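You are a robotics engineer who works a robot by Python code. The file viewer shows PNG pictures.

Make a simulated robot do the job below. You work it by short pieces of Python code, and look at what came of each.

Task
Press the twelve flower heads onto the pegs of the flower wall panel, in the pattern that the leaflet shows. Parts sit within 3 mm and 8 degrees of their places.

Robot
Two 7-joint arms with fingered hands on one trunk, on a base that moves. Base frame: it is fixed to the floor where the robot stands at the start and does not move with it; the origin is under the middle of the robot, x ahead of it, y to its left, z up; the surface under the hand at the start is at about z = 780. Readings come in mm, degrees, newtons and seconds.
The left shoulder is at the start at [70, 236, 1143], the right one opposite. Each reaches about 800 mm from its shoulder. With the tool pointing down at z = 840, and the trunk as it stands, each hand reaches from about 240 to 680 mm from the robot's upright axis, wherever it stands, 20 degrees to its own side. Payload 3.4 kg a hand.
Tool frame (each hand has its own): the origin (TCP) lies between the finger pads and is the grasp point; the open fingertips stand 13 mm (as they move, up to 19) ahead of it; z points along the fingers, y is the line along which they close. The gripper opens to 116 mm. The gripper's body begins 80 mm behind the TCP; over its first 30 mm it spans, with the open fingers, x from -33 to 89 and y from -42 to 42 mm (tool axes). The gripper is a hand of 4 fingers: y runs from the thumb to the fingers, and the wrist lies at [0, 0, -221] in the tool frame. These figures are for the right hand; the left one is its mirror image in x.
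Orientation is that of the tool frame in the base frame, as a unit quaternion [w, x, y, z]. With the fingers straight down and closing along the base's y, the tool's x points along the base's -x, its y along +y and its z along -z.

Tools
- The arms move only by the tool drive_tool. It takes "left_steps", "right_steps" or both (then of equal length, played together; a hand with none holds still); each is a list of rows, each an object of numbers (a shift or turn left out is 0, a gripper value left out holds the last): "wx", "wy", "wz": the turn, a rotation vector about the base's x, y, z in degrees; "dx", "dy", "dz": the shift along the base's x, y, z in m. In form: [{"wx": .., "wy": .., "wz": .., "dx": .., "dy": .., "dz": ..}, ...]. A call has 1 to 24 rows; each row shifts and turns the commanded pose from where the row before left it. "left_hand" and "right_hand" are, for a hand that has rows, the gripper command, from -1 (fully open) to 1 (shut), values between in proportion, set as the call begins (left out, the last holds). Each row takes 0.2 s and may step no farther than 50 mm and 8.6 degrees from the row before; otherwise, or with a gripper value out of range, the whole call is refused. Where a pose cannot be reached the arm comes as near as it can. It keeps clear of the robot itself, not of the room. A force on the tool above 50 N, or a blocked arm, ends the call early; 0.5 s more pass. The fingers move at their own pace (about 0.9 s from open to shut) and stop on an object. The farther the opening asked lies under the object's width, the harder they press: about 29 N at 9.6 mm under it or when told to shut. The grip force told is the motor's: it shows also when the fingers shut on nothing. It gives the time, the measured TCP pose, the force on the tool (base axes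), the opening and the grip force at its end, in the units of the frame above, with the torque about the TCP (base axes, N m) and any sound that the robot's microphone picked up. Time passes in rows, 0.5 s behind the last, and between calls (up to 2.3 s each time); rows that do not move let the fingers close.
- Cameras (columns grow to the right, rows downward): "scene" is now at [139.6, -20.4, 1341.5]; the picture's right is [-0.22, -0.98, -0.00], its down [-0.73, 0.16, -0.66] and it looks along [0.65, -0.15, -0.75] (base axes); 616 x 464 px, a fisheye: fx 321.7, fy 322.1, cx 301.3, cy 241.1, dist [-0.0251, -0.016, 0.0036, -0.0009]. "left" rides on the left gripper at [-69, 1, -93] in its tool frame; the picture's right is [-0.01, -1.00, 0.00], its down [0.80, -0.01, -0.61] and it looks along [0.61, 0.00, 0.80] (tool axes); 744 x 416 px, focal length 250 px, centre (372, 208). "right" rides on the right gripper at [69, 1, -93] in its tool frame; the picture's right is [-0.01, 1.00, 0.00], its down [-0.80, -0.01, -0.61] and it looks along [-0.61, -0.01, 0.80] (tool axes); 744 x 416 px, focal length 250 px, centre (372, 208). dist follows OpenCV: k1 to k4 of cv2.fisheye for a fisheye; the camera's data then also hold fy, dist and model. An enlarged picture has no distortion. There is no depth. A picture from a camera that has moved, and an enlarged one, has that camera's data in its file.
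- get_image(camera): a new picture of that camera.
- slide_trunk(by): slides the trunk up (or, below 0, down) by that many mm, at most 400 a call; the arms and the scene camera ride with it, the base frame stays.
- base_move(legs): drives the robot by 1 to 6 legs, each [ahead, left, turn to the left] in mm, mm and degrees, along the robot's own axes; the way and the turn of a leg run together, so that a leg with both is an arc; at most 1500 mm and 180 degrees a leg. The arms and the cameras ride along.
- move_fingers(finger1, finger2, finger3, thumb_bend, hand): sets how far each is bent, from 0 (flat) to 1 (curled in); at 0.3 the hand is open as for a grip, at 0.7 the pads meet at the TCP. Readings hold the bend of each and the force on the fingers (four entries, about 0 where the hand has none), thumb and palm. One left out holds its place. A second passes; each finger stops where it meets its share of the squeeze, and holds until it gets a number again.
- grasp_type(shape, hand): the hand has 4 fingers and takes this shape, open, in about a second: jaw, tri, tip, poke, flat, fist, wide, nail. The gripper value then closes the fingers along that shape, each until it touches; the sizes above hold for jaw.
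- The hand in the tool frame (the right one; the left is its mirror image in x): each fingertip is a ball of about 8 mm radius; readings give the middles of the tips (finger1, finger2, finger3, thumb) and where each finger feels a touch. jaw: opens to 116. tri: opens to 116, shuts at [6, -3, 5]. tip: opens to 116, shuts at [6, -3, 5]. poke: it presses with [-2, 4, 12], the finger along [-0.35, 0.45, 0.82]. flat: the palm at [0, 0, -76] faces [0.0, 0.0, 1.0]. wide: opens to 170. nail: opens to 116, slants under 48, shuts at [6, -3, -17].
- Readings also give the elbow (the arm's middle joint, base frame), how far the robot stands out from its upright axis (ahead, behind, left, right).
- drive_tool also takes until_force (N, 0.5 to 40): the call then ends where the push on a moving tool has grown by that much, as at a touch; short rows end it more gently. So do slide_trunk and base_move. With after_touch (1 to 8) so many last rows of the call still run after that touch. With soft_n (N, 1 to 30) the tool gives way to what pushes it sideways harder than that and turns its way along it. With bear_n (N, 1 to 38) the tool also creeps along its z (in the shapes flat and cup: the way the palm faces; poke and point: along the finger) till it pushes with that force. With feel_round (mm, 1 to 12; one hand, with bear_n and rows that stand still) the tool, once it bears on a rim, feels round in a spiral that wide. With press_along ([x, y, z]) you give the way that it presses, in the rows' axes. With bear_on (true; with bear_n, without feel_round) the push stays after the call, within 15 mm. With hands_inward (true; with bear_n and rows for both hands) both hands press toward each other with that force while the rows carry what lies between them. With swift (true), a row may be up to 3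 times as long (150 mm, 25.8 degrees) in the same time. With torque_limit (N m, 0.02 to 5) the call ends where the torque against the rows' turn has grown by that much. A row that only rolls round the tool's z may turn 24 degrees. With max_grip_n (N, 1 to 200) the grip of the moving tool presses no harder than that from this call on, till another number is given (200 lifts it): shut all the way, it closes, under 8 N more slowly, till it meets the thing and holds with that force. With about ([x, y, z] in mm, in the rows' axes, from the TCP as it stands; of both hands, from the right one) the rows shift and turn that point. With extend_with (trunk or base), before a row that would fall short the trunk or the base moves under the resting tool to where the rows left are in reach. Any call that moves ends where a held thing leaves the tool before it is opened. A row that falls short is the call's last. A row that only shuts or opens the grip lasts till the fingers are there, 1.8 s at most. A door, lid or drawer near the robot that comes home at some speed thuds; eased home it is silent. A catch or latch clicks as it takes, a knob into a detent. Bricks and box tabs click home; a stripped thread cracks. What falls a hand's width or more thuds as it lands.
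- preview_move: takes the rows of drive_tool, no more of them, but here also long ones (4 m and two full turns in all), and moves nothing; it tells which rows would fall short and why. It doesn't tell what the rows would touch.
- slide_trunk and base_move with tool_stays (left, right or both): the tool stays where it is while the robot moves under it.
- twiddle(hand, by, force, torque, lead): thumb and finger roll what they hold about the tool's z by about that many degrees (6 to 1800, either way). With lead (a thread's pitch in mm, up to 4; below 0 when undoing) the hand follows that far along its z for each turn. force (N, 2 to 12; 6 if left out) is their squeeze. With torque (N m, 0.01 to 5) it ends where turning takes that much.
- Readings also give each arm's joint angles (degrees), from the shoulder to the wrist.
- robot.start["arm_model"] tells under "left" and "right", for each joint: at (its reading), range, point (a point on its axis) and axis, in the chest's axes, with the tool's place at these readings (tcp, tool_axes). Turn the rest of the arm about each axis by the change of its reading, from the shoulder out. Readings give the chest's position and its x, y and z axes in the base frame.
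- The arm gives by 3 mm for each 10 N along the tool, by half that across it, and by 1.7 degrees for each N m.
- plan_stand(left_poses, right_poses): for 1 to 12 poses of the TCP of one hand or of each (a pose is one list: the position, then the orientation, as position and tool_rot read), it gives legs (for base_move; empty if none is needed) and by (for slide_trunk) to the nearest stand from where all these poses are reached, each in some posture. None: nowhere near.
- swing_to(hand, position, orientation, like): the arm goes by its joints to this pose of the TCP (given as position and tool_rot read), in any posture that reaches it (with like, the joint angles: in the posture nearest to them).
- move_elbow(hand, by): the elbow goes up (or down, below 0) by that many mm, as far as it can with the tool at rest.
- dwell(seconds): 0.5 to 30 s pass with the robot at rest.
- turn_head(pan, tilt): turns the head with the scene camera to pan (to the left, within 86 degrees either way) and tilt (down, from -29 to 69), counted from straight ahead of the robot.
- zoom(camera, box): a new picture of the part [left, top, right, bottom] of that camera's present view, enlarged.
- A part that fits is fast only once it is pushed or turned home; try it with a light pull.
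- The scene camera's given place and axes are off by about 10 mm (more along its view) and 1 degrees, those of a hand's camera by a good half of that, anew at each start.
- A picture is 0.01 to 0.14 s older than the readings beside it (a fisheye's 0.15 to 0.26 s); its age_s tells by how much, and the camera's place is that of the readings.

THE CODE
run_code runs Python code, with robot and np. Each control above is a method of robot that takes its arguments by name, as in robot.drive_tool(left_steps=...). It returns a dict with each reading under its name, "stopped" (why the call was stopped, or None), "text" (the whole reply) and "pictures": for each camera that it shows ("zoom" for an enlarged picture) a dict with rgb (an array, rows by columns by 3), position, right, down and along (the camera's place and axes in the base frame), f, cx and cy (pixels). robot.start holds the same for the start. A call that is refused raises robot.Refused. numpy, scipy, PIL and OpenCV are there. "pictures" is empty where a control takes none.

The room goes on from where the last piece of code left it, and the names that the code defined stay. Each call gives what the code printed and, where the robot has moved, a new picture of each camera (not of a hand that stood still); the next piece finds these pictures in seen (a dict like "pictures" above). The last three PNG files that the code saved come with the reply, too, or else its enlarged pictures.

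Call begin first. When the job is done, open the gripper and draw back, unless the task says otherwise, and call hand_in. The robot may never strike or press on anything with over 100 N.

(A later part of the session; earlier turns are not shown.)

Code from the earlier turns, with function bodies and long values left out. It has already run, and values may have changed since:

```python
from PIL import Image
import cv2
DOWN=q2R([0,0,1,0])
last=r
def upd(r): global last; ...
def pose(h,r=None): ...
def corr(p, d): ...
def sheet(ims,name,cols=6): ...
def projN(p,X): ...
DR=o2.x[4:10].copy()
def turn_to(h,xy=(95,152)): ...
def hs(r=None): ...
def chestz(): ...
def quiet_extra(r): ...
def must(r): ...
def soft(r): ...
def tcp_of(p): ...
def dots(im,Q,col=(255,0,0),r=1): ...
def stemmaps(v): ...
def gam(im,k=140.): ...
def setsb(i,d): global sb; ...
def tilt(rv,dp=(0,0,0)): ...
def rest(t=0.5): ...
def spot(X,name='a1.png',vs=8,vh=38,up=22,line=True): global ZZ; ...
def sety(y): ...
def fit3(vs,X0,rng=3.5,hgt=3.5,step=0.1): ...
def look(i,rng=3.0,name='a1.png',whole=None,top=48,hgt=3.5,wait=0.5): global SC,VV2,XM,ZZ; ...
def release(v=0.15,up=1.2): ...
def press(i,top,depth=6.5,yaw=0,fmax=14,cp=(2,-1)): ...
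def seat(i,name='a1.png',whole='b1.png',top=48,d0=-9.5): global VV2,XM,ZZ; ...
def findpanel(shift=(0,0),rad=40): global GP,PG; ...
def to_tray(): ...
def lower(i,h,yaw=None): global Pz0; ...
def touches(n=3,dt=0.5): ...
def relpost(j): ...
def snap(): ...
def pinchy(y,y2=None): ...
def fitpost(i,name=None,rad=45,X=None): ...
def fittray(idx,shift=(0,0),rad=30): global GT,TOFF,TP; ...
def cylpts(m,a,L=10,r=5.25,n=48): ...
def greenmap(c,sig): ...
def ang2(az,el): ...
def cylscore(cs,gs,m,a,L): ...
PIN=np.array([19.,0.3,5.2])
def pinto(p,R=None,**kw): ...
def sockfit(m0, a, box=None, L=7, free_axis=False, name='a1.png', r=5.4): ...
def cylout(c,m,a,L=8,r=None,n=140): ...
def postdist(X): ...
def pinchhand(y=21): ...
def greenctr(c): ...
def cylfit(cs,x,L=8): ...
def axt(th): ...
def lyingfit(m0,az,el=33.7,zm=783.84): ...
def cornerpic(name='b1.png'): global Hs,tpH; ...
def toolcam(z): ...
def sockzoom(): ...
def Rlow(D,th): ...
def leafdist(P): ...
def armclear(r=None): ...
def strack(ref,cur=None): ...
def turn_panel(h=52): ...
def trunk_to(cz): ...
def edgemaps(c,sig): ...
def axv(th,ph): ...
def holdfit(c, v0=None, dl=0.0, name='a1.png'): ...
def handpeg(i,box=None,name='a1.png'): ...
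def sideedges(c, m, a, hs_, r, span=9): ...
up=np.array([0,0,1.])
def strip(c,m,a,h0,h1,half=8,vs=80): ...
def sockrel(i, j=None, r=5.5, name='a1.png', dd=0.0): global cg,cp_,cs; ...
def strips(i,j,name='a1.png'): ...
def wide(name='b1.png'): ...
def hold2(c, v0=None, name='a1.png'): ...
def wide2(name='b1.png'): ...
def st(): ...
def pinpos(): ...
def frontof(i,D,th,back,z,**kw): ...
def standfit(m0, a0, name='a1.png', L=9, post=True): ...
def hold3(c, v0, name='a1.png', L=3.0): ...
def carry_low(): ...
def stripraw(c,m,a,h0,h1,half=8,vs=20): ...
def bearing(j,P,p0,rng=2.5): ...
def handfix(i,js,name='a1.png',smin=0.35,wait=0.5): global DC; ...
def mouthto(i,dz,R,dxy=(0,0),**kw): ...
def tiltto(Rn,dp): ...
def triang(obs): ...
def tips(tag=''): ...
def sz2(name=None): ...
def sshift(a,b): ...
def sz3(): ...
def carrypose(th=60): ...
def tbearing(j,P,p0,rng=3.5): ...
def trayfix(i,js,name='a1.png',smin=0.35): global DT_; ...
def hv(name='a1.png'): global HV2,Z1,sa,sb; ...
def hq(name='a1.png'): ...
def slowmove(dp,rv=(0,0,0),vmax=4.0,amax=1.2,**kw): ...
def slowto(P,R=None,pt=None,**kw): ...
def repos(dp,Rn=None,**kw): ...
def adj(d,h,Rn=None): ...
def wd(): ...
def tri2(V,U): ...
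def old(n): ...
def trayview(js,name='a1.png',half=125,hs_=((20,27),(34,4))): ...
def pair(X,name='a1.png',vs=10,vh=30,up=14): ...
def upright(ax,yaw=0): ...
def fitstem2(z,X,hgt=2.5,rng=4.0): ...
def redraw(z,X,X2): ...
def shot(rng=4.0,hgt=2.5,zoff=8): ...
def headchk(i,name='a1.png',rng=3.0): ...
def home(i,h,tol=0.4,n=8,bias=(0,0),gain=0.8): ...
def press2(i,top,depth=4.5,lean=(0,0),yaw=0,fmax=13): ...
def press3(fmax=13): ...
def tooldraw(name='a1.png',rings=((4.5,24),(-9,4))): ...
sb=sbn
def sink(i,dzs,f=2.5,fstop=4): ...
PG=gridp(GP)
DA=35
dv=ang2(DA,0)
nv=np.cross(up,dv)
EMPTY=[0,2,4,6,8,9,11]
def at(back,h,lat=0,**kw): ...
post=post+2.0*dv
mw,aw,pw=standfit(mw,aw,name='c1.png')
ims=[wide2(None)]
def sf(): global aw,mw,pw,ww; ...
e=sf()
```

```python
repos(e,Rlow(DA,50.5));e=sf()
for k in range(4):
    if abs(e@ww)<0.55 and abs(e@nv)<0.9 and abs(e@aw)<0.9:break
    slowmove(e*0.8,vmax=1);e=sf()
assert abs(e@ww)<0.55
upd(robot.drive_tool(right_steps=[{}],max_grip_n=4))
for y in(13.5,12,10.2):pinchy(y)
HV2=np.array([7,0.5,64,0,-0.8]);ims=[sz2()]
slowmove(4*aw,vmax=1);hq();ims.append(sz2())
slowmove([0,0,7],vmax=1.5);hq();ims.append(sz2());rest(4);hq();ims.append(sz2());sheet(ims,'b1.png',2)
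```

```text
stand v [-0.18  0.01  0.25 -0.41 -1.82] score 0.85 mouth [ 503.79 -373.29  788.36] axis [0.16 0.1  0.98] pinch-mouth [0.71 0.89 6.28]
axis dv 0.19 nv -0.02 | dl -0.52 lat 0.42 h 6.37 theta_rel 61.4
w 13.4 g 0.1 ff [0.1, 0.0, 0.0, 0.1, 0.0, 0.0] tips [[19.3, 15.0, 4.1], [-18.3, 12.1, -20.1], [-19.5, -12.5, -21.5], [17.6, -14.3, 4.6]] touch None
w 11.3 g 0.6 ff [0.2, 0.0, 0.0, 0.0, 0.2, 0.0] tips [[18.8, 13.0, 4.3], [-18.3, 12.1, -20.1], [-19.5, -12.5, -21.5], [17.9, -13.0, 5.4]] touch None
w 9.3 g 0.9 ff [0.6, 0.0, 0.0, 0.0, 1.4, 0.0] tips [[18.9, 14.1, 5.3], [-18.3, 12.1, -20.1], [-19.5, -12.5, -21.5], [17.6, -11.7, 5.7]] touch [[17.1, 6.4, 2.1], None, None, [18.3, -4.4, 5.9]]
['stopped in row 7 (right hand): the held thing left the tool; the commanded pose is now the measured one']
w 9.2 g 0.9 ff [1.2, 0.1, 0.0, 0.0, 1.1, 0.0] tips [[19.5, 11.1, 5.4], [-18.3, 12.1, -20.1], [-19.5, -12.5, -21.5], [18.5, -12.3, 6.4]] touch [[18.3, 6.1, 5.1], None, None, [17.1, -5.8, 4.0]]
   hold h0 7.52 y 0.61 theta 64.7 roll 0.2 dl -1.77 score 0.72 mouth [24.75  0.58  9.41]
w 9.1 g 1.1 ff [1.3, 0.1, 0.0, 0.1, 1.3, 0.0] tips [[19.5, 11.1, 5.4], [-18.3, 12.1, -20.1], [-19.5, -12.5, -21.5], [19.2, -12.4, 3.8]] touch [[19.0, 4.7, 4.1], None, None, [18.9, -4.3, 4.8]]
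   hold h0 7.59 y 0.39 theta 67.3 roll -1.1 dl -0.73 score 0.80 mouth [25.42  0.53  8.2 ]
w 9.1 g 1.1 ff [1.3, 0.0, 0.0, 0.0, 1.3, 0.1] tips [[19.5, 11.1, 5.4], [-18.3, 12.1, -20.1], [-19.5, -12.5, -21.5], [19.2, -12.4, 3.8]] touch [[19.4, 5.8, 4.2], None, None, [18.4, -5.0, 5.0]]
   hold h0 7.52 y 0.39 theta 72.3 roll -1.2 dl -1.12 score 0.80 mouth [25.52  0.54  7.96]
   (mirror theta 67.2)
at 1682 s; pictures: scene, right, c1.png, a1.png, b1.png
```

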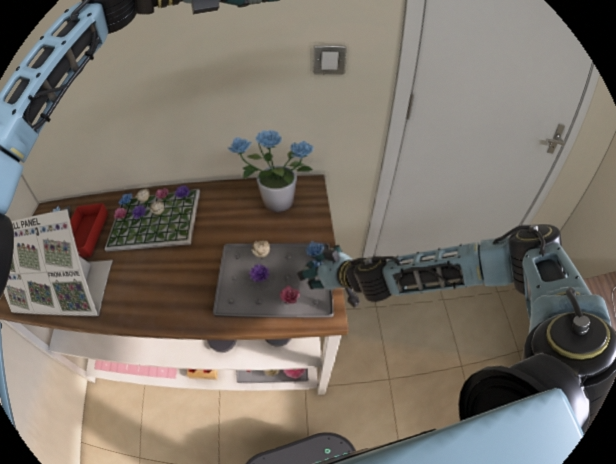

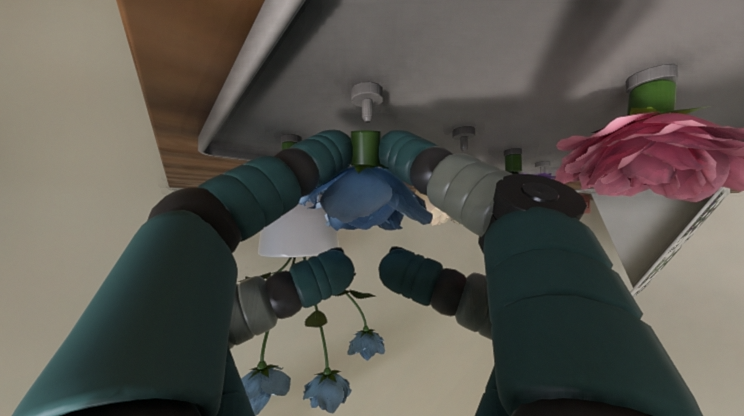

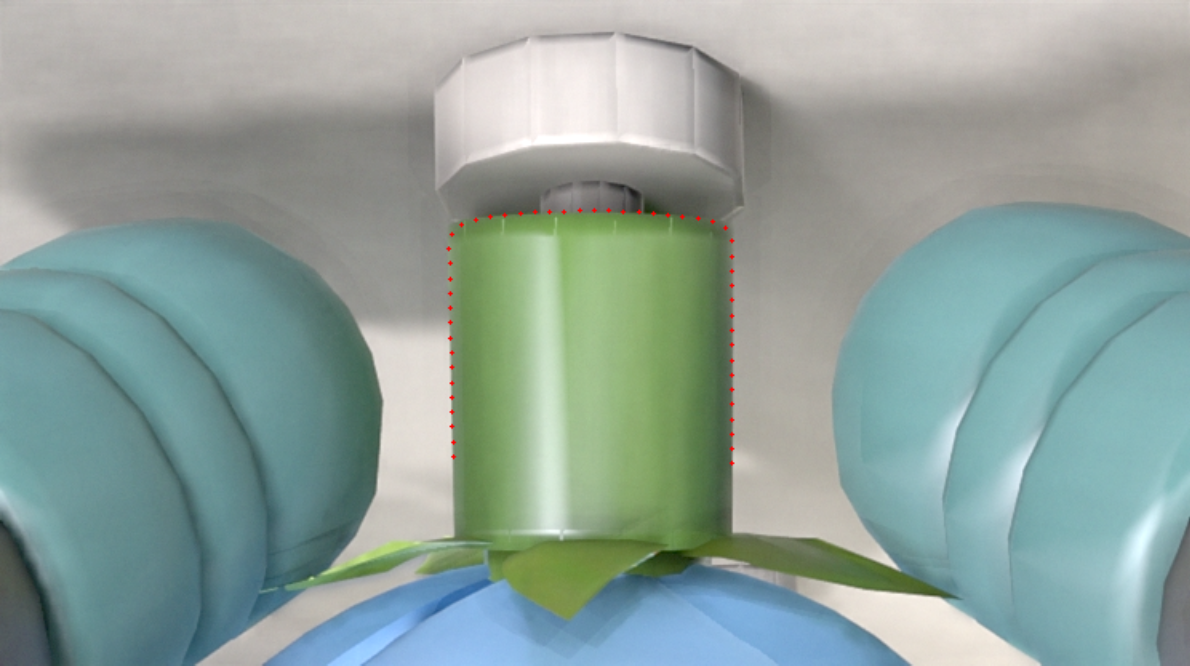

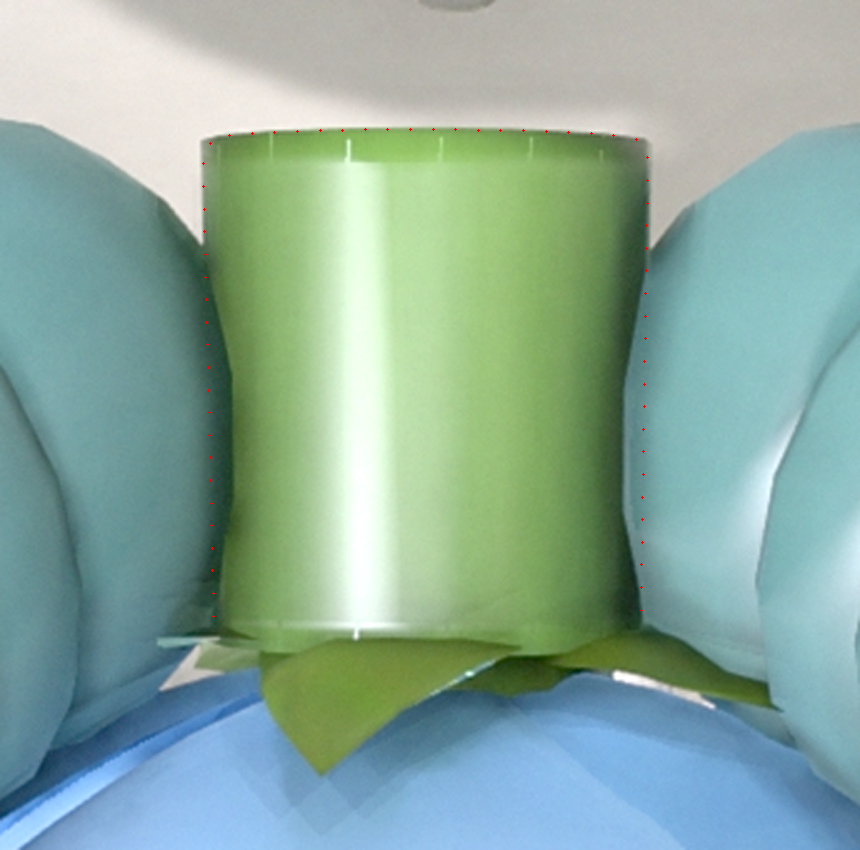

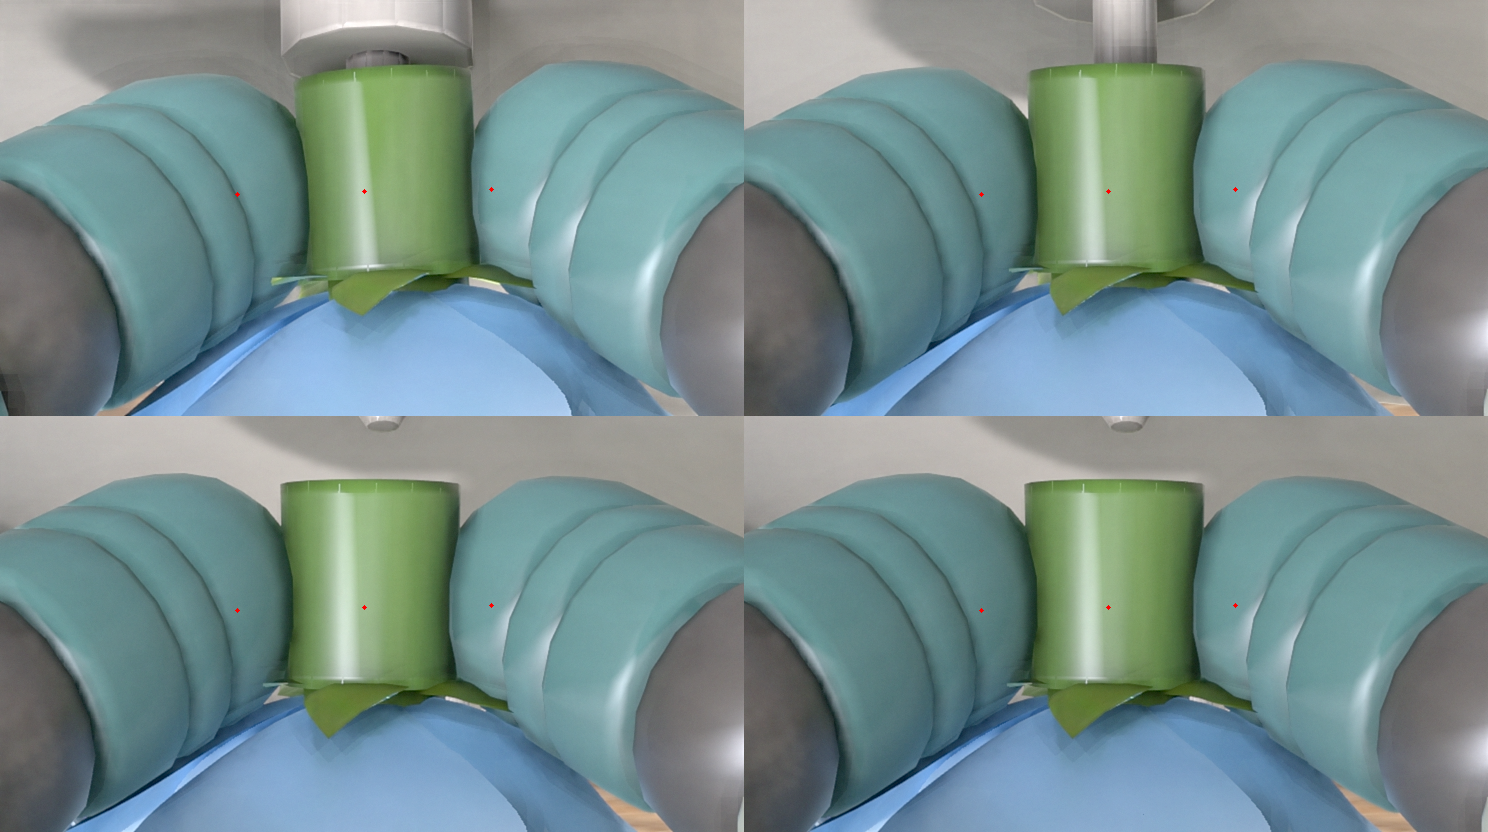

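```python
EMPTY.append(7)
slowmove([0,0,22],vmax=3);hq()
slowto(pinpos()+[0,0,40],Rlow(DA,67),vmax=3.5,amax=1.0);hq();print(pinpos(),last['right_joint angles'])
upd(robot.drive_tool(right_steps=[{}],max_grip_n=6));pinchy(9.8);rest();hq();wide2('b1.png')
```

```text
w 9.1 g 1.3 ff [1.3, 0.1, 0.0, 0.1, 1.3, 0.1] tips [[19.5, 11.1, 5.4], [-18.3, 12.1, -20.1], [-19.5, -12.5, -21.5], [19.2, -12.4, 3.8]] touch [[19.1, 4.4, 3.7], None, None, [19.3, -4.7, 4.9]]
   hold h0 7.45 y 0.38 theta 73.0 roll -1.3 dl -1.37 score 0.76 mouth [25.42  0.55  8.1 ]
   (mirror theta 66.5)
w 9.1 g 1.6 ff [1.3, 0.0, 0.0, 0.1, 1.2, 0.1] tips [[19.5, 11.1, 5.4], [-18.3, 12.1, -20.1], [-19.5, -12.5, -21.5], [19.2, -12.4, 3.8]] touch [[19.8, 5.1, 4.5], None, None, [19.2, -5.3, 4.4]]
   hold h0 7.76 y 0.47 theta 67.1 roll -1.4 dl -3.10 score 0.84 mouth [24.64  0.66 10.47]
[ 504.5  -372.26  869.39] [36.1, 62.2, -80.7, 103.7, -43.9, -27.8, 21.5]
w 9.5 g 1.0 ff [1.0, 0.0, 0.0, 0.1, 1.2, 0.1] tips [[18.8, 13.3, 5.1], [-18.3, 12.1, -20.1], [-19.5, -12.5, -21.5], [17.4, -12.0, 5.2]] touch [[17.9, 5.3, 4.5], None, None, [18.2, -4.4, 5.1]]
w 8.4 g 1.9 ff [1.6, 0.1, 0.0, 0.0, 1.7, 0.0] tips [[18.3, 12.7, 6.1], [-18.3, 12.1, -20.1], [-19.5, -12.5, -21.5], [19.5, -12.1, 4.6]] touch [[18.7, 5.3, 5.4], None, None, [18.6, -5.4, 5.7]]
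   hold h0 7.42 y 0.42 theta 69.6 roll 0.8 dl -0.83 score 0.86 mouth [25.37  0.32  7.96]
at 1693 s; pictures: scene, right, a1.png, b1.png
```

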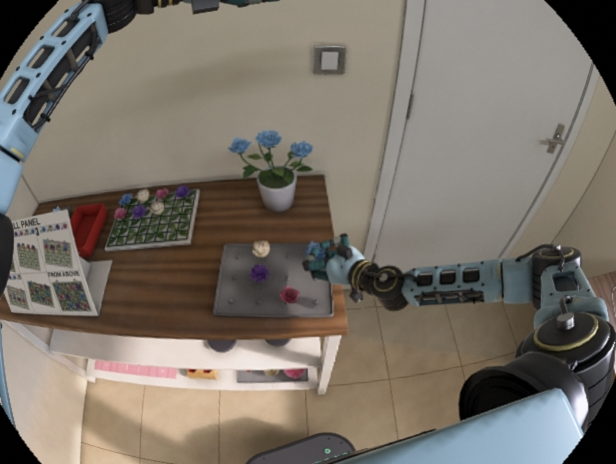

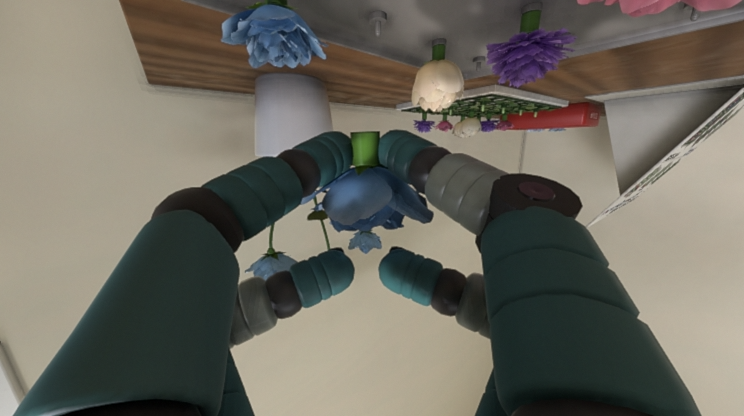

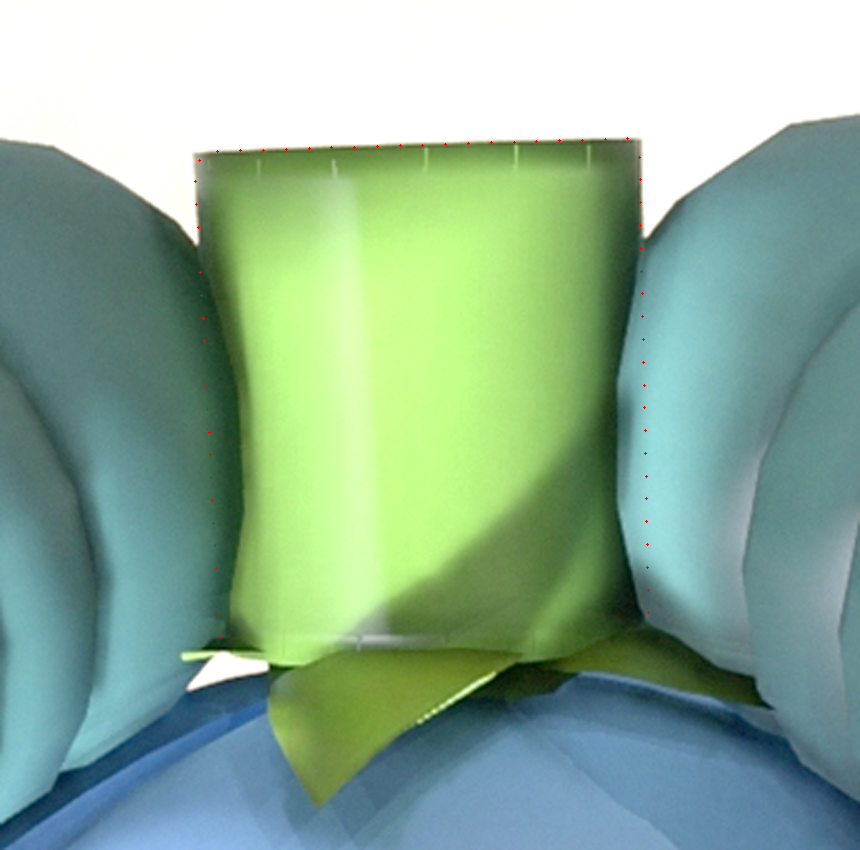

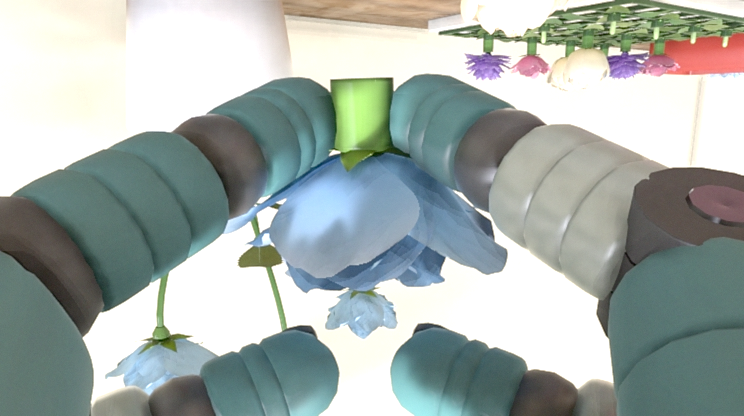

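```python
soft(upd(robot.slide_trunk(by=45.)));hq();print(pinpos(),chestz())
soft(turn_to(20,xy=(90,-20)));hq();print(pinpos(),(pose('right')[1]*DOWN.inv()).as_euler('zyx',degrees=True),last['robot x, y, heading']);armclear()
upd(robot.turn_head(pan=-18,tilt=48))
```

```text
w 8.4 g 1.4 ff [1.8, 0.0, 0.1, 0.0, 1.6, 0.0] tips [[18.3, 12.7, 6.1], [-18.3, 12.1, -20.1], [-19.5, -12.5, -21.5], [18.0, -12.4, 3.6]] touch [[19.6, 4.9, 6.4], None, None, [18.3, -5.2, 4.7]]
   hold h0 7.49 y 0.39 theta 69.5 roll 0.1 dl -1.00 score 0.84 mouth [25.36  0.38  8.15]
[ 504.91 -372.89  913.09] 1306.3
base [92.1, -27.1, 20.0] None ['right_touch: [[18.8, 5.4, 4.6], -, -, [19.1, -4.6, 4.1]]']
w 8.3 g 1.3 ff [1.5, 0.1, 0.0, 0.1, 1.7, 0.0] tips [[18.3, 12.7, 6.1], [-18.3, 12.1, -20.1], [-19.5, -12.5, -21.5], [18.9, -11.1, 4.1]] touch [[18.8, 5.4, 4.6], None, None, [19.1, -4.6, 4.1]]
   hold h0 7.48 y 0.36 theta 69.6 roll -0.0 dl -0.65 score 0.87 mouth [25.48  0.36  7.82]
[674.04 -46.92 913.38] [ 64.51 -45.24  56.26] [92.1, -27.1, 20.0]
   elbow [ 407.  -404.8 1190.7] wrist [ 519. -175. 1019.] forearm-leaflet 397 joints [37.6, 62.6, -82.1, 104.2, -43.4, -28.1, 21.7]
at 1699 s; pictures: scene, right, left, a1.png
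```

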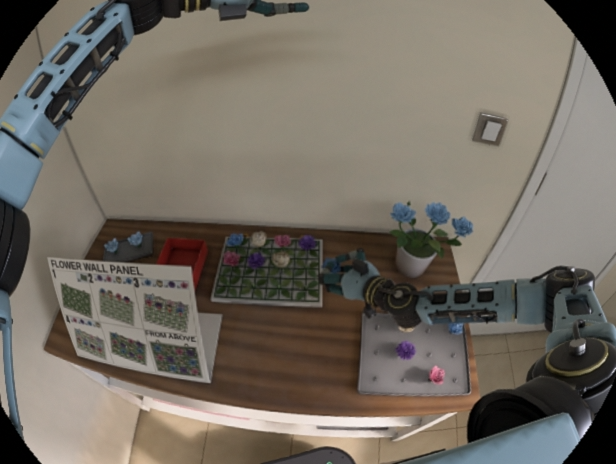

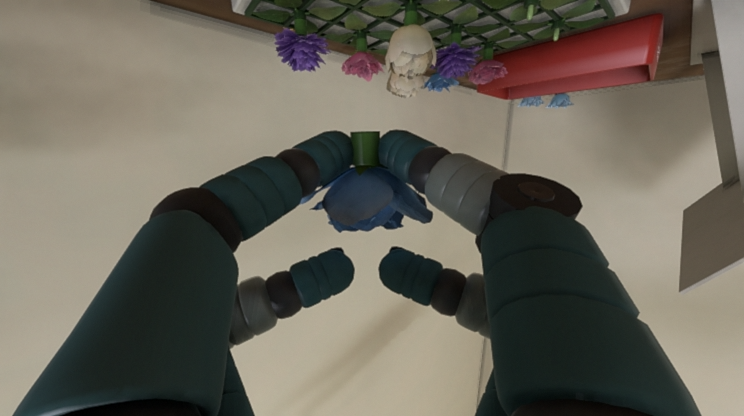

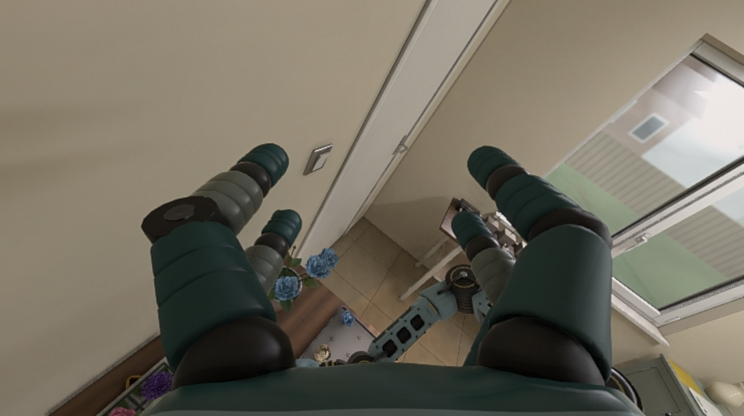

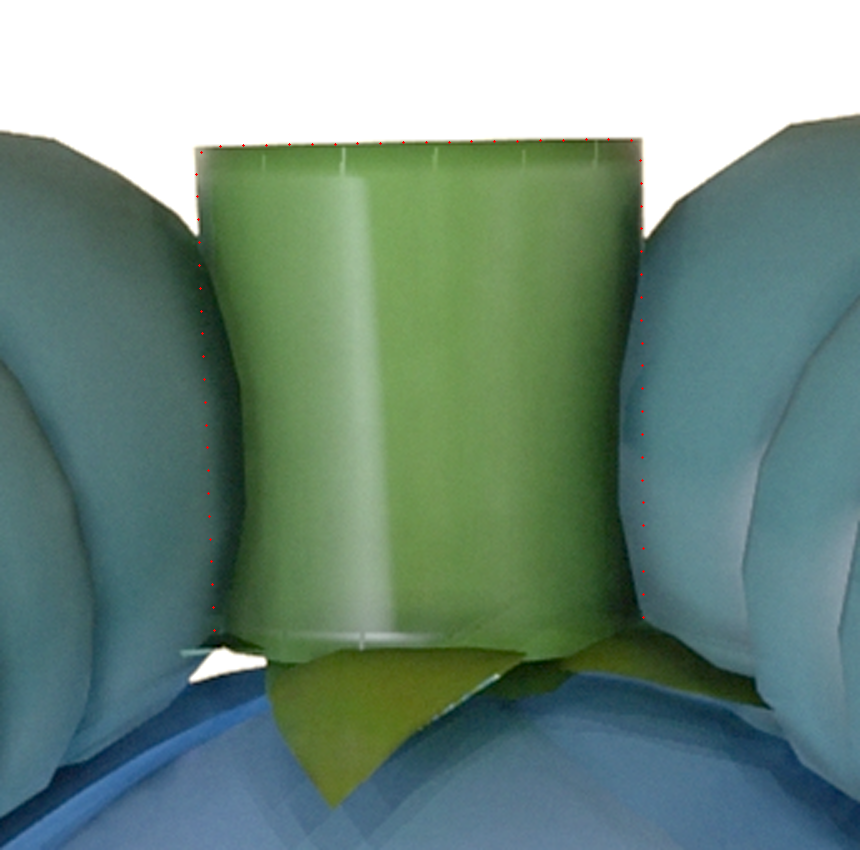

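```python
i=7;DP=36;R=Rlow(DP,67);dv=ang2(DP,0);nv=np.cross(up,dv);DC=np.array([1.8,0.5,2.0])
slowto(PG[i]-DC-15*dv+[0,0,55],R,pt=sb);hq()
slowto(PG[i]-DC+[0,0,20],R,pt=sb,vmax=3);hq();armclear();rest()
def pegdots(name='a1.png',box=None):
    p0=robot.get_image(camera='right')['pictures']['right'];c=corr(p0,DR);im=cv2.resize(gam(p0['rgb'],120.),None,fx=3,fy=3,interpolation=cv2.INTER_CUBIC)
    for j in range(12): dots(im,3*projN(c,PG[j]-DC+np.array([[0,0,0],[0,0,-10]])),(255,0,0),2)
    Image.fromarray(im[:640,500:2232]).save(name);t,R=tcp_of(p0);print('cam rel pinch',(c['position']-t-R.apply(PIN)).round(1))
pegdots()
```

```text
w 8.3 g 2.1 ff [1.6, 0.1, 0.1, 0.0, 1.5, 0.0] tips [[18.3, 12.7, 6.1], [-18.3, 12.1, -20.1], [-19.5, -12.5, -21.5], [18.9, -11.1, 4.1]] touch [[18.8, 4.9, 5.1], None, None, [19.0, -5.1, 5.0]]
   hold h0 7.47 y 0.30 theta 69.6 roll -0.1 dl -0.61 score 0.86 mouth [25.49  0.31  7.78]
w 8.3 g 1.3 ff [1.5, 0.0, 0.1, 0.1, 1.6, 0.1] tips [[18.3, 12.7, 6.1], [-18.3, 12.1, -20.1], [-19.5, -12.5, -21.5], [18.9, -11.1, 4.1]] touch [[19.3, 4.6, 4.9], None, None, [19.0, -5.2, 4.8]]
   hold h0 7.46 y 0.41 theta 69.6 roll 0.0 dl -3.86 score 0.85 mouth [24.35  0.4  10.82]
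   elbow [ 427.5 -291.4 1118.6] wrist [ 605. -107.  945.] forearm-leaflet 331 joints [37.8, 33.5, -73.7, 62.2, -60.6, -16.7, 34.6]
cam rel pinch [-80.4 -54.9  -2.2]
at 1713 s; pictures: scene, right, a1.png
```

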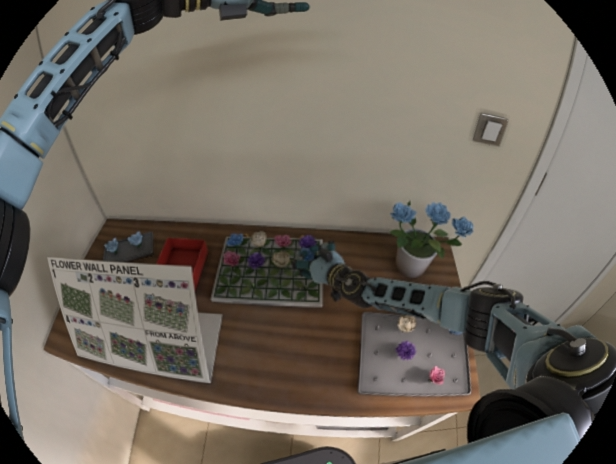

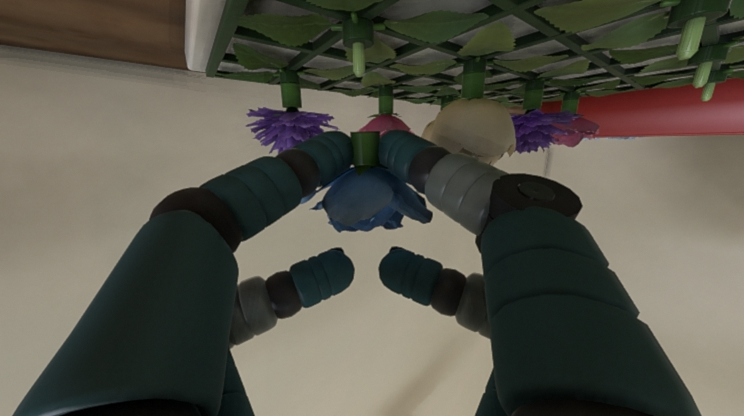

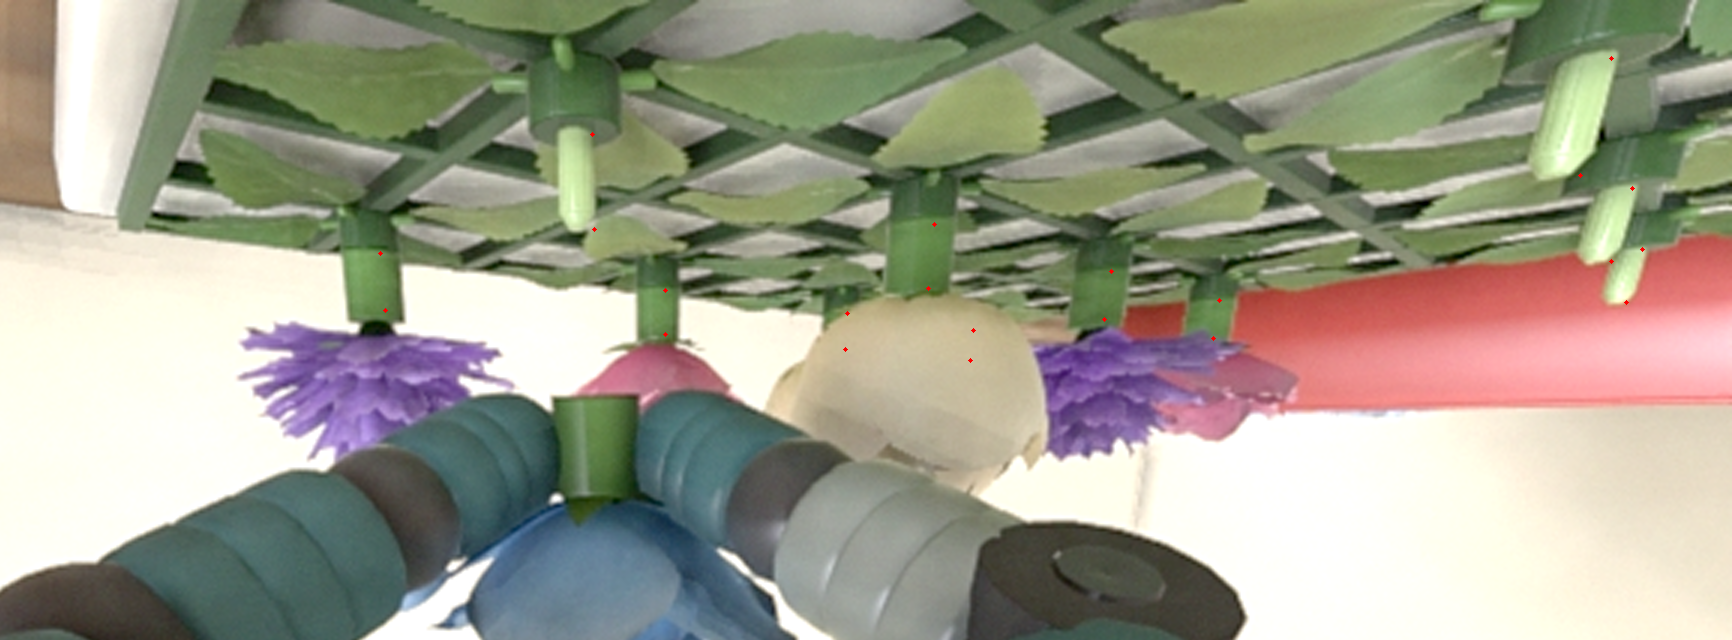

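```python
DC=DC+2.2*nv;HV2=np.array([7.47,0.3,69.6,0,-0.7]);sb=np.array([25.47,0.35,7.85]);sb0=sb.copy()
d=handfix(7,[3,2,6,5,11,10,9],name='b1.png')
adj(d,5.0);rest();hq();sbk=sb.copy();sb=sb0.copy()
d=handfix(7,[3,2,6,5,11,10,9],name='b1.png',wait=0);wide('c1.png')
```

```text
bearings [(7, 0.22, 0.78), (3, 0.46, 0.92), (2, 0.3, 0.94), (6, 0.06, 0.75), (5, 0.06, 0.79), (10, -0.18, 0.9), (9, -0.14, 0.91)] res [ 0.01 -0.02 -0.    0.01 -0.01 -0.02  0.02] e [-0.39 -0.39 -0.12] tops [-0.0, None, None, None, None, 0.05, 0.05]
   MOUTH rel tip [-1.77  0.85 18.6 ] along -1.02 left 1.68 DC [0.18 1.79 2.  ]
w 8.3 g 1.6 ff [1.7, 0.0, 0.0, 0.0, 1.6, 0.0] tips [[18.3, 12.7, 6.1], [-18.3, 12.1, -20.1], [-19.5, -12.5, -21.5], [18.9, -11.1, 4.1]] touch [[18.2, 5.3, 5.5], None, None, [19.1, -5.2, 4.7]]
   hold h0 7.46 y 0.31 theta 69.6 roll -0.1 dl -0.99 score 0.86 mouth [25.35  0.32  8.12]
   bearings [(7, 0.28, 0.65), (3, 0.34, 0.93), (2, 0.5, 0.95), (6, 0.46, 0.75), (5, 0.6, 0.93), (11, 0.36, 0.6), (10, 0.48, 0.85), (9, 0.62, 0.91)] res [ 0.01 -0.01 -0.02  0.01  0.   -0.    0.01 -0.01] e [ 0.27  0.04 -0.17] tops [1.1, None, None, None, None, 1.25, 1.25, 1.45]
   MOUTH rel tip [-0.85 -0.39  5.87] along -0.92 left 0.16 DC [0.55 1.69 0.9 ]
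at 1718 s; pictures: scene, right, a1.png, b1.png, c1.png
```

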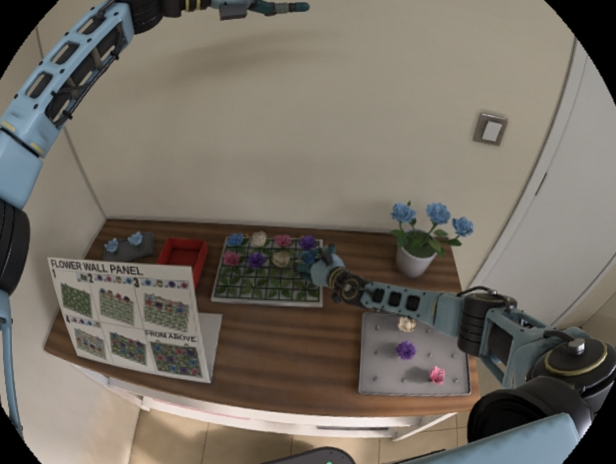

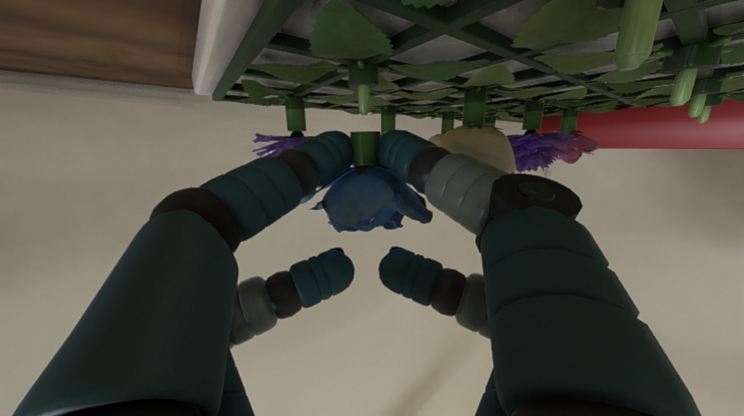

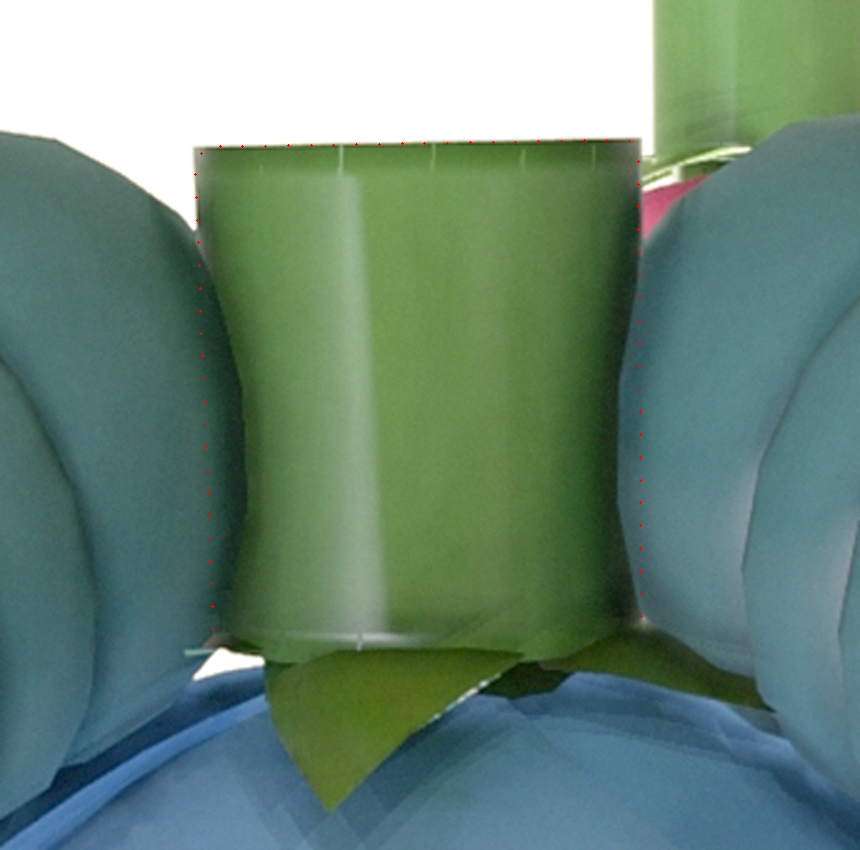

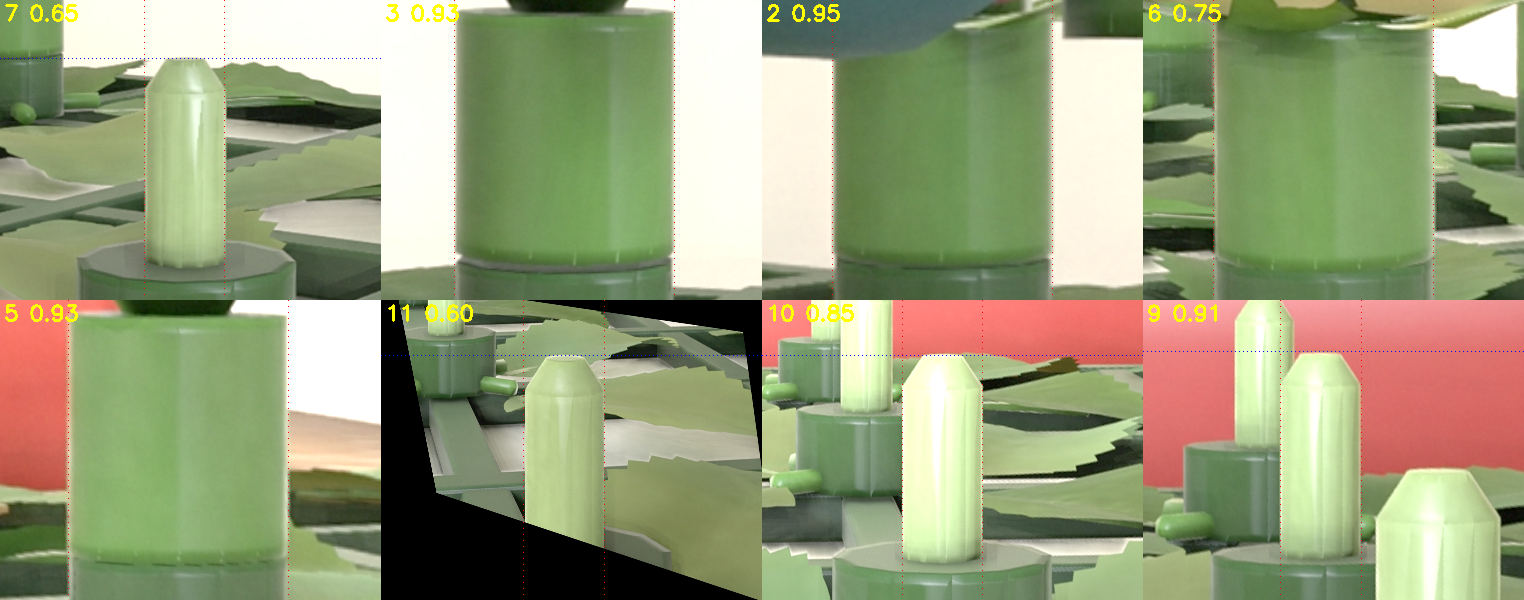

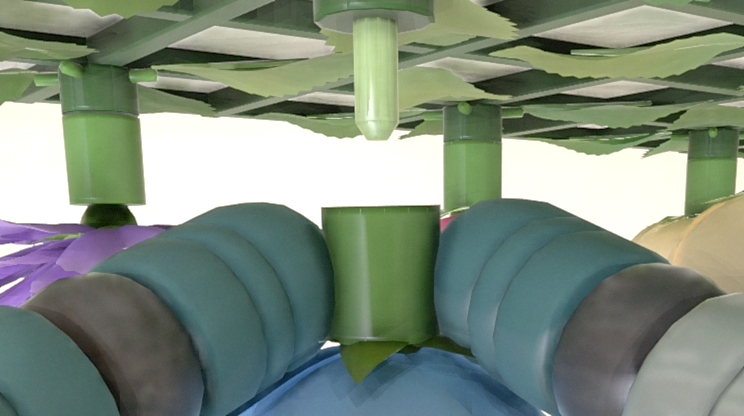

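```python
NB=[3,2,6,5,11,10,9]
def rosehome(i,NB,d,h=2.0,bias=0.5,tol=0.35,n=8):
    for k in range(n):
        e=d-bias*dv
        if np.hypot(*e[:2])<tol and abs(d[2]-h)<1.3:return d
        slowmove(0.85*np.array([-e[0],-e[1],h-d[2]]),vmax=1.2);rest();d=handfix(i,NB,name='b1.png',wait=0)
    print('not converged');return d
d=rosehome(7,NB,d);hq();sb=sb0.copy();wide('c1.png')
```

```text
bearings [(7, 0.18, 0.63), (3, 0.34, 0.92), (2, 0.5, 0.79), (6, 0.4, 0.77), (5, 0.8, 0.97), (11, 0.24, 0.72), (10, 0.42, 0.81), (9, 0.68, 0.68)] res [ 0.01 -0.    0.01  0.03 -0.14 -0.01  0.05  0.01] e [ 0.09  0.2  -0.31] tops [-1.25, None, None, None, None, 0.8, -0.65, -0.65]
   MOUTH rel tip [1.18 1.22 2.79] along 1.66 left 0.35 DC [0.82 1.64 2.15]
   bearings [(7, -0.46, 0.64), (3, -0.46, 0.94), (2, -0.0, 0.9), (6, -0.02, 0.69), (5, 0.6, 0.94), (11, 0.36, 0.77), (10, 0.66, 0.83), (9, 1.08, 0.59)] res [-0.01 -0.02 -0.04  0.17 -0.01 -0.01  0.04 -0.11] e [ 0.35  1.23 -0.35] tops [0.8, None, None, None, None, 1.0, 1.35, 1.45]
   MOUTH rel tip [1.58 0.42 1.78] along 1.54 left -0.56 DC [1.37 2.59 1.35]
   bearings [(7, 0.38, 0.65), (3, 0.94, 0.84), (2, 0.5, 0.77), (6, -0.1, 0.78), (5, -0.1, 0.97), (11, -0.86, 0.49), (10, -0.82, 0.84), (9, -0.66, 0.75)] res [ 0.01 -0.01 -0.    0.01 -0.09 -0.01  0.03  0.02] e [-1.19 -0.98 -0.25] tops [-0.65, None, None, None, None, 0.95, -0.4, -0.25]
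   MOUTH rel tip [0.01 0.25 2.31] along 0.14 left 0.20 DC [0.32 1.41 2.  ]
   bearings [(7, 0.06, 0.68), (3, 0.26, 0.92), (2, 0.34, 0.85), (6, 0.2, 0.73), (5, 0.36, 0.96), (11, -0.02, 0.7), (10, 0.12, 0.85), (9, 0.32, 0.8)] res [ 0.02 -0.   -0.03 -0.01 -0.02 -0.01  0.03  0.  ] e [-0.15  0.09 -0.24] tops [-0.15, None, None, None, None, 0.1, 0.15, 0.35]
   MOUTH rel tip [-0.13  0.37  2.47] along 0.10 left 0.37 DC [0.31 1.3  2.15]
   bearings [(7, -1.72, 0.62), (3, -1.66, 0.94), (2, -1.2, 0.85), (6, -1.04, 0.74), (5, -0.36, 0.96), (11, -0.32, 0.75), (10, 0.02, 0.81), (9, 0.38, 0.78)] res [ 0.04 -0.08 -0.07  0.13 -0.   -0.03  0.04 -0.04] e [-0.14  2.33 -0.31] tops [0.15, None, None, None, None, 0.25, 0.4, 0.45]
   MOUTH rel tip [0.46 0.11 1.97] along 0.44 left -0.18 DC [0.35 3.38 2.  ]
w 8.3 g 1.7 ff [1.6, 0.0, 0.0, 0.0, 1.6, 0.1] tips [[18.3, 12.7, 6.1], [-18.3, 12.1, -20.1], [-19.5, -12.5, -21.5], [18.9, -11.1, 4.1]] touch [[19.1, 5.0, 5.0], None, None, [19.2, -5.6, 4.3]]
   hold h0 7.47 y 0.31 theta 69.6 roll -0.1 dl -0.81 score 0.88 mouth [25.42  0.32  7.95]
at 1725 s; pictures: scene, right, b1.png, a1.png, c1.png
```

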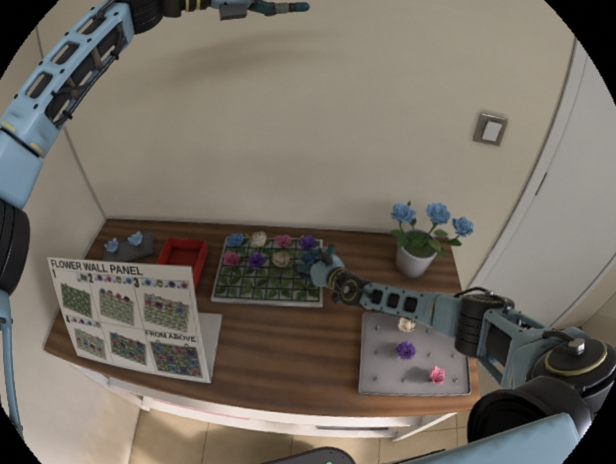

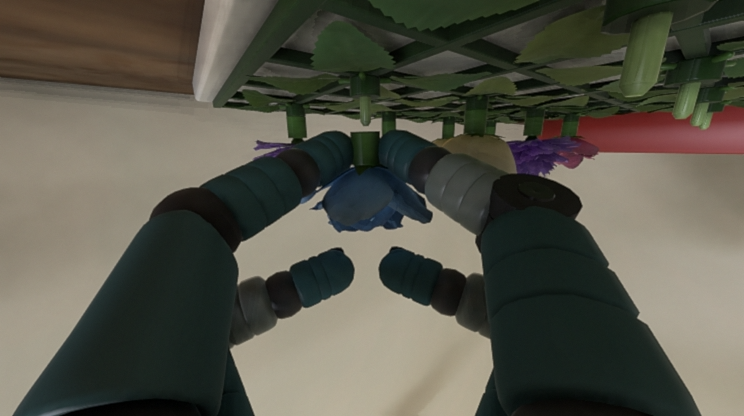

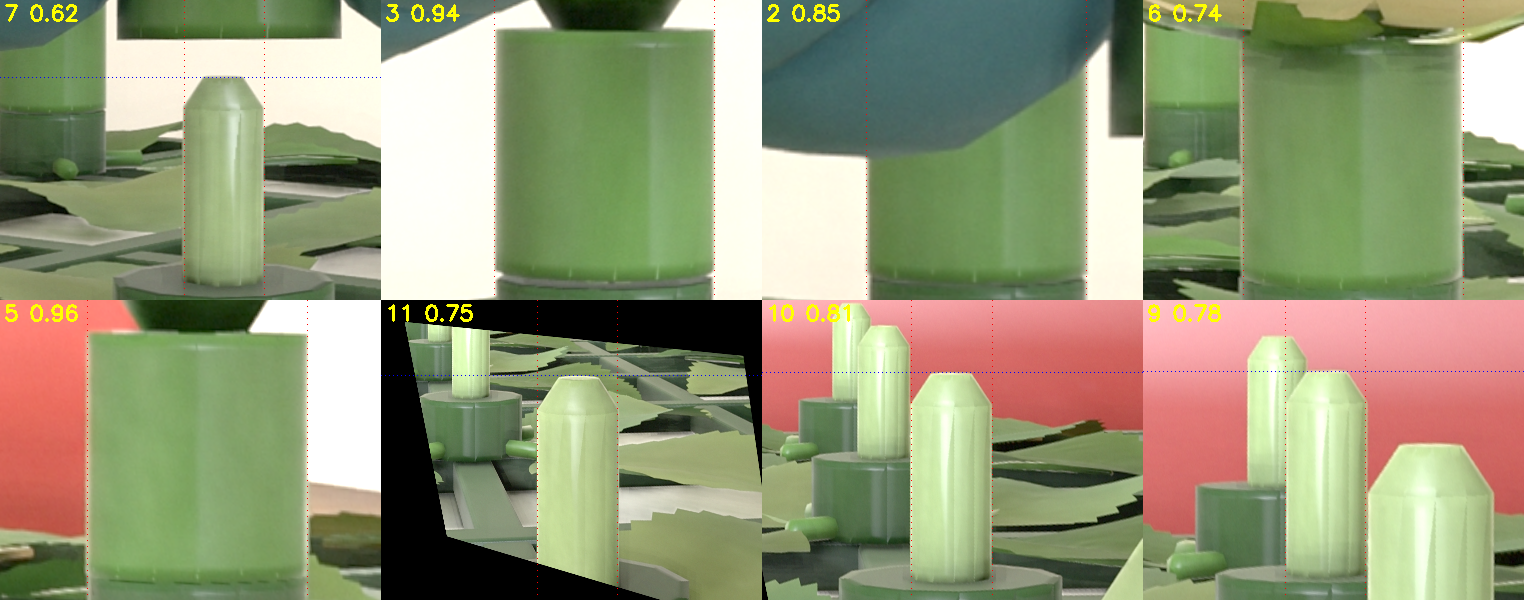

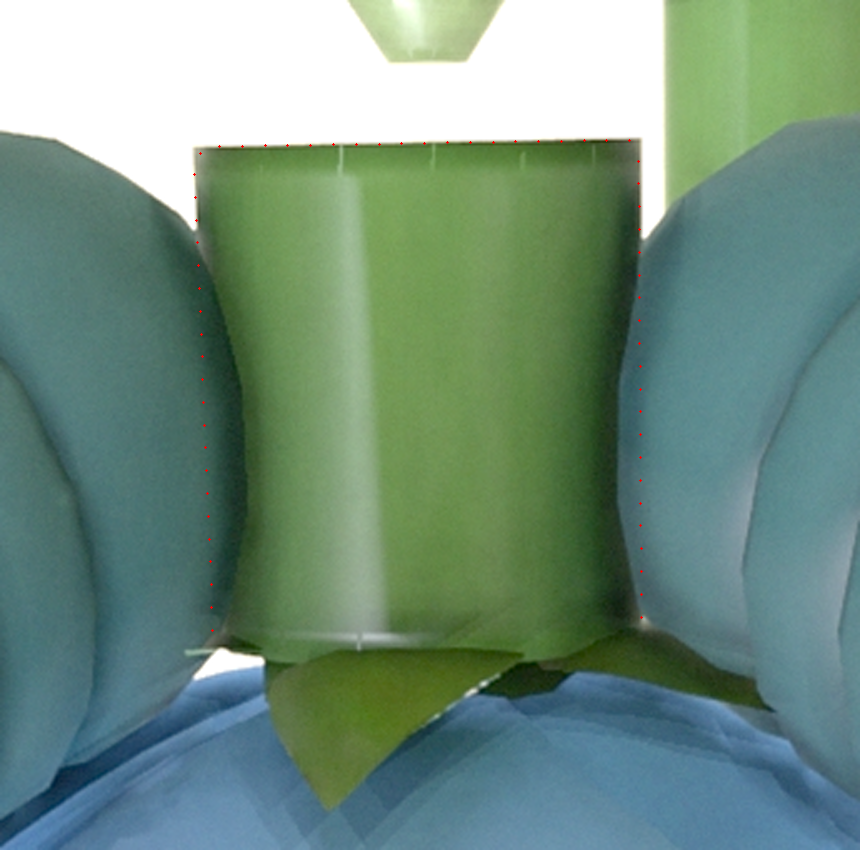

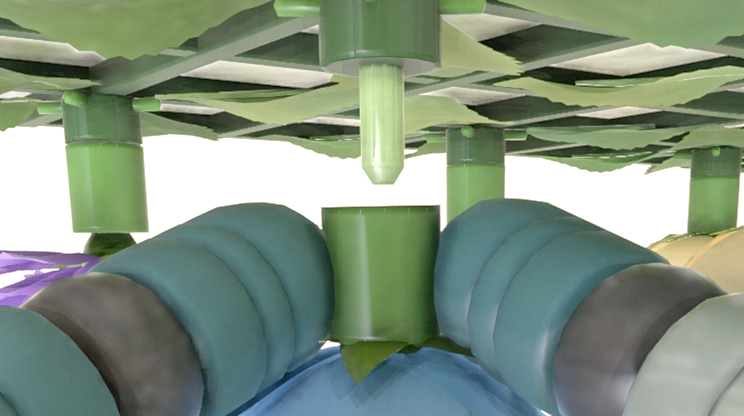

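```python
def tstep(dzs,name='a1.png',view=None):
    ims=[]
    for dz in dzs:
        r=soft(upd(robot.slide_trunk(by=float(dz))));r2=rest(0.5);f=last['right_finger forces'];print(dz,f,r2['right_mean force'],last.get('right_touch'),quiet_extra(r));ims.append((view or wd)())
        if f[1]+f[2]>0.8 or f[0]+f[4]<1.5 or r['stopped'] or r2['right_mean force'][2]>4:break
    sheet(ims,name,2)
tstep([-2,-1.5,-1.5,-1.5])
```

```text
-2 [1.5, 0.1, 0.0, 0.0, 1.6, 0.0] [-0.11, 0.38, 0.04] [[19.4, 4.8, 4.5], None, None, [19.3, -5.2, 5.3]] []
-1.5 [1.5, 0.0, 0.0, 0.0, 1.6, 0.0] [0.06, 0.1, -0.14] [[18.6, 5.5, 5.3], None, None, [18.2, -5.8, 4.4]] []
-1.5 [1.4, 0.0, 0.1, 0.1, 1.6, 0.0] [0.04, 0.03, 1.35] [[20.0, 5.4, 5.2], None, None, [19.1, -5.0, 4.4]] []
-1.5 [2.0, 0.1, 0.0, 0.0, 1.3, 0.1] [-0.29, -0.24, 1.68] [[18.7, 6.1, 4.1], None, None, [19.4, -5.5, 3.9]] []
at 1730 s; pictures: scene, right, left, a1.png
```

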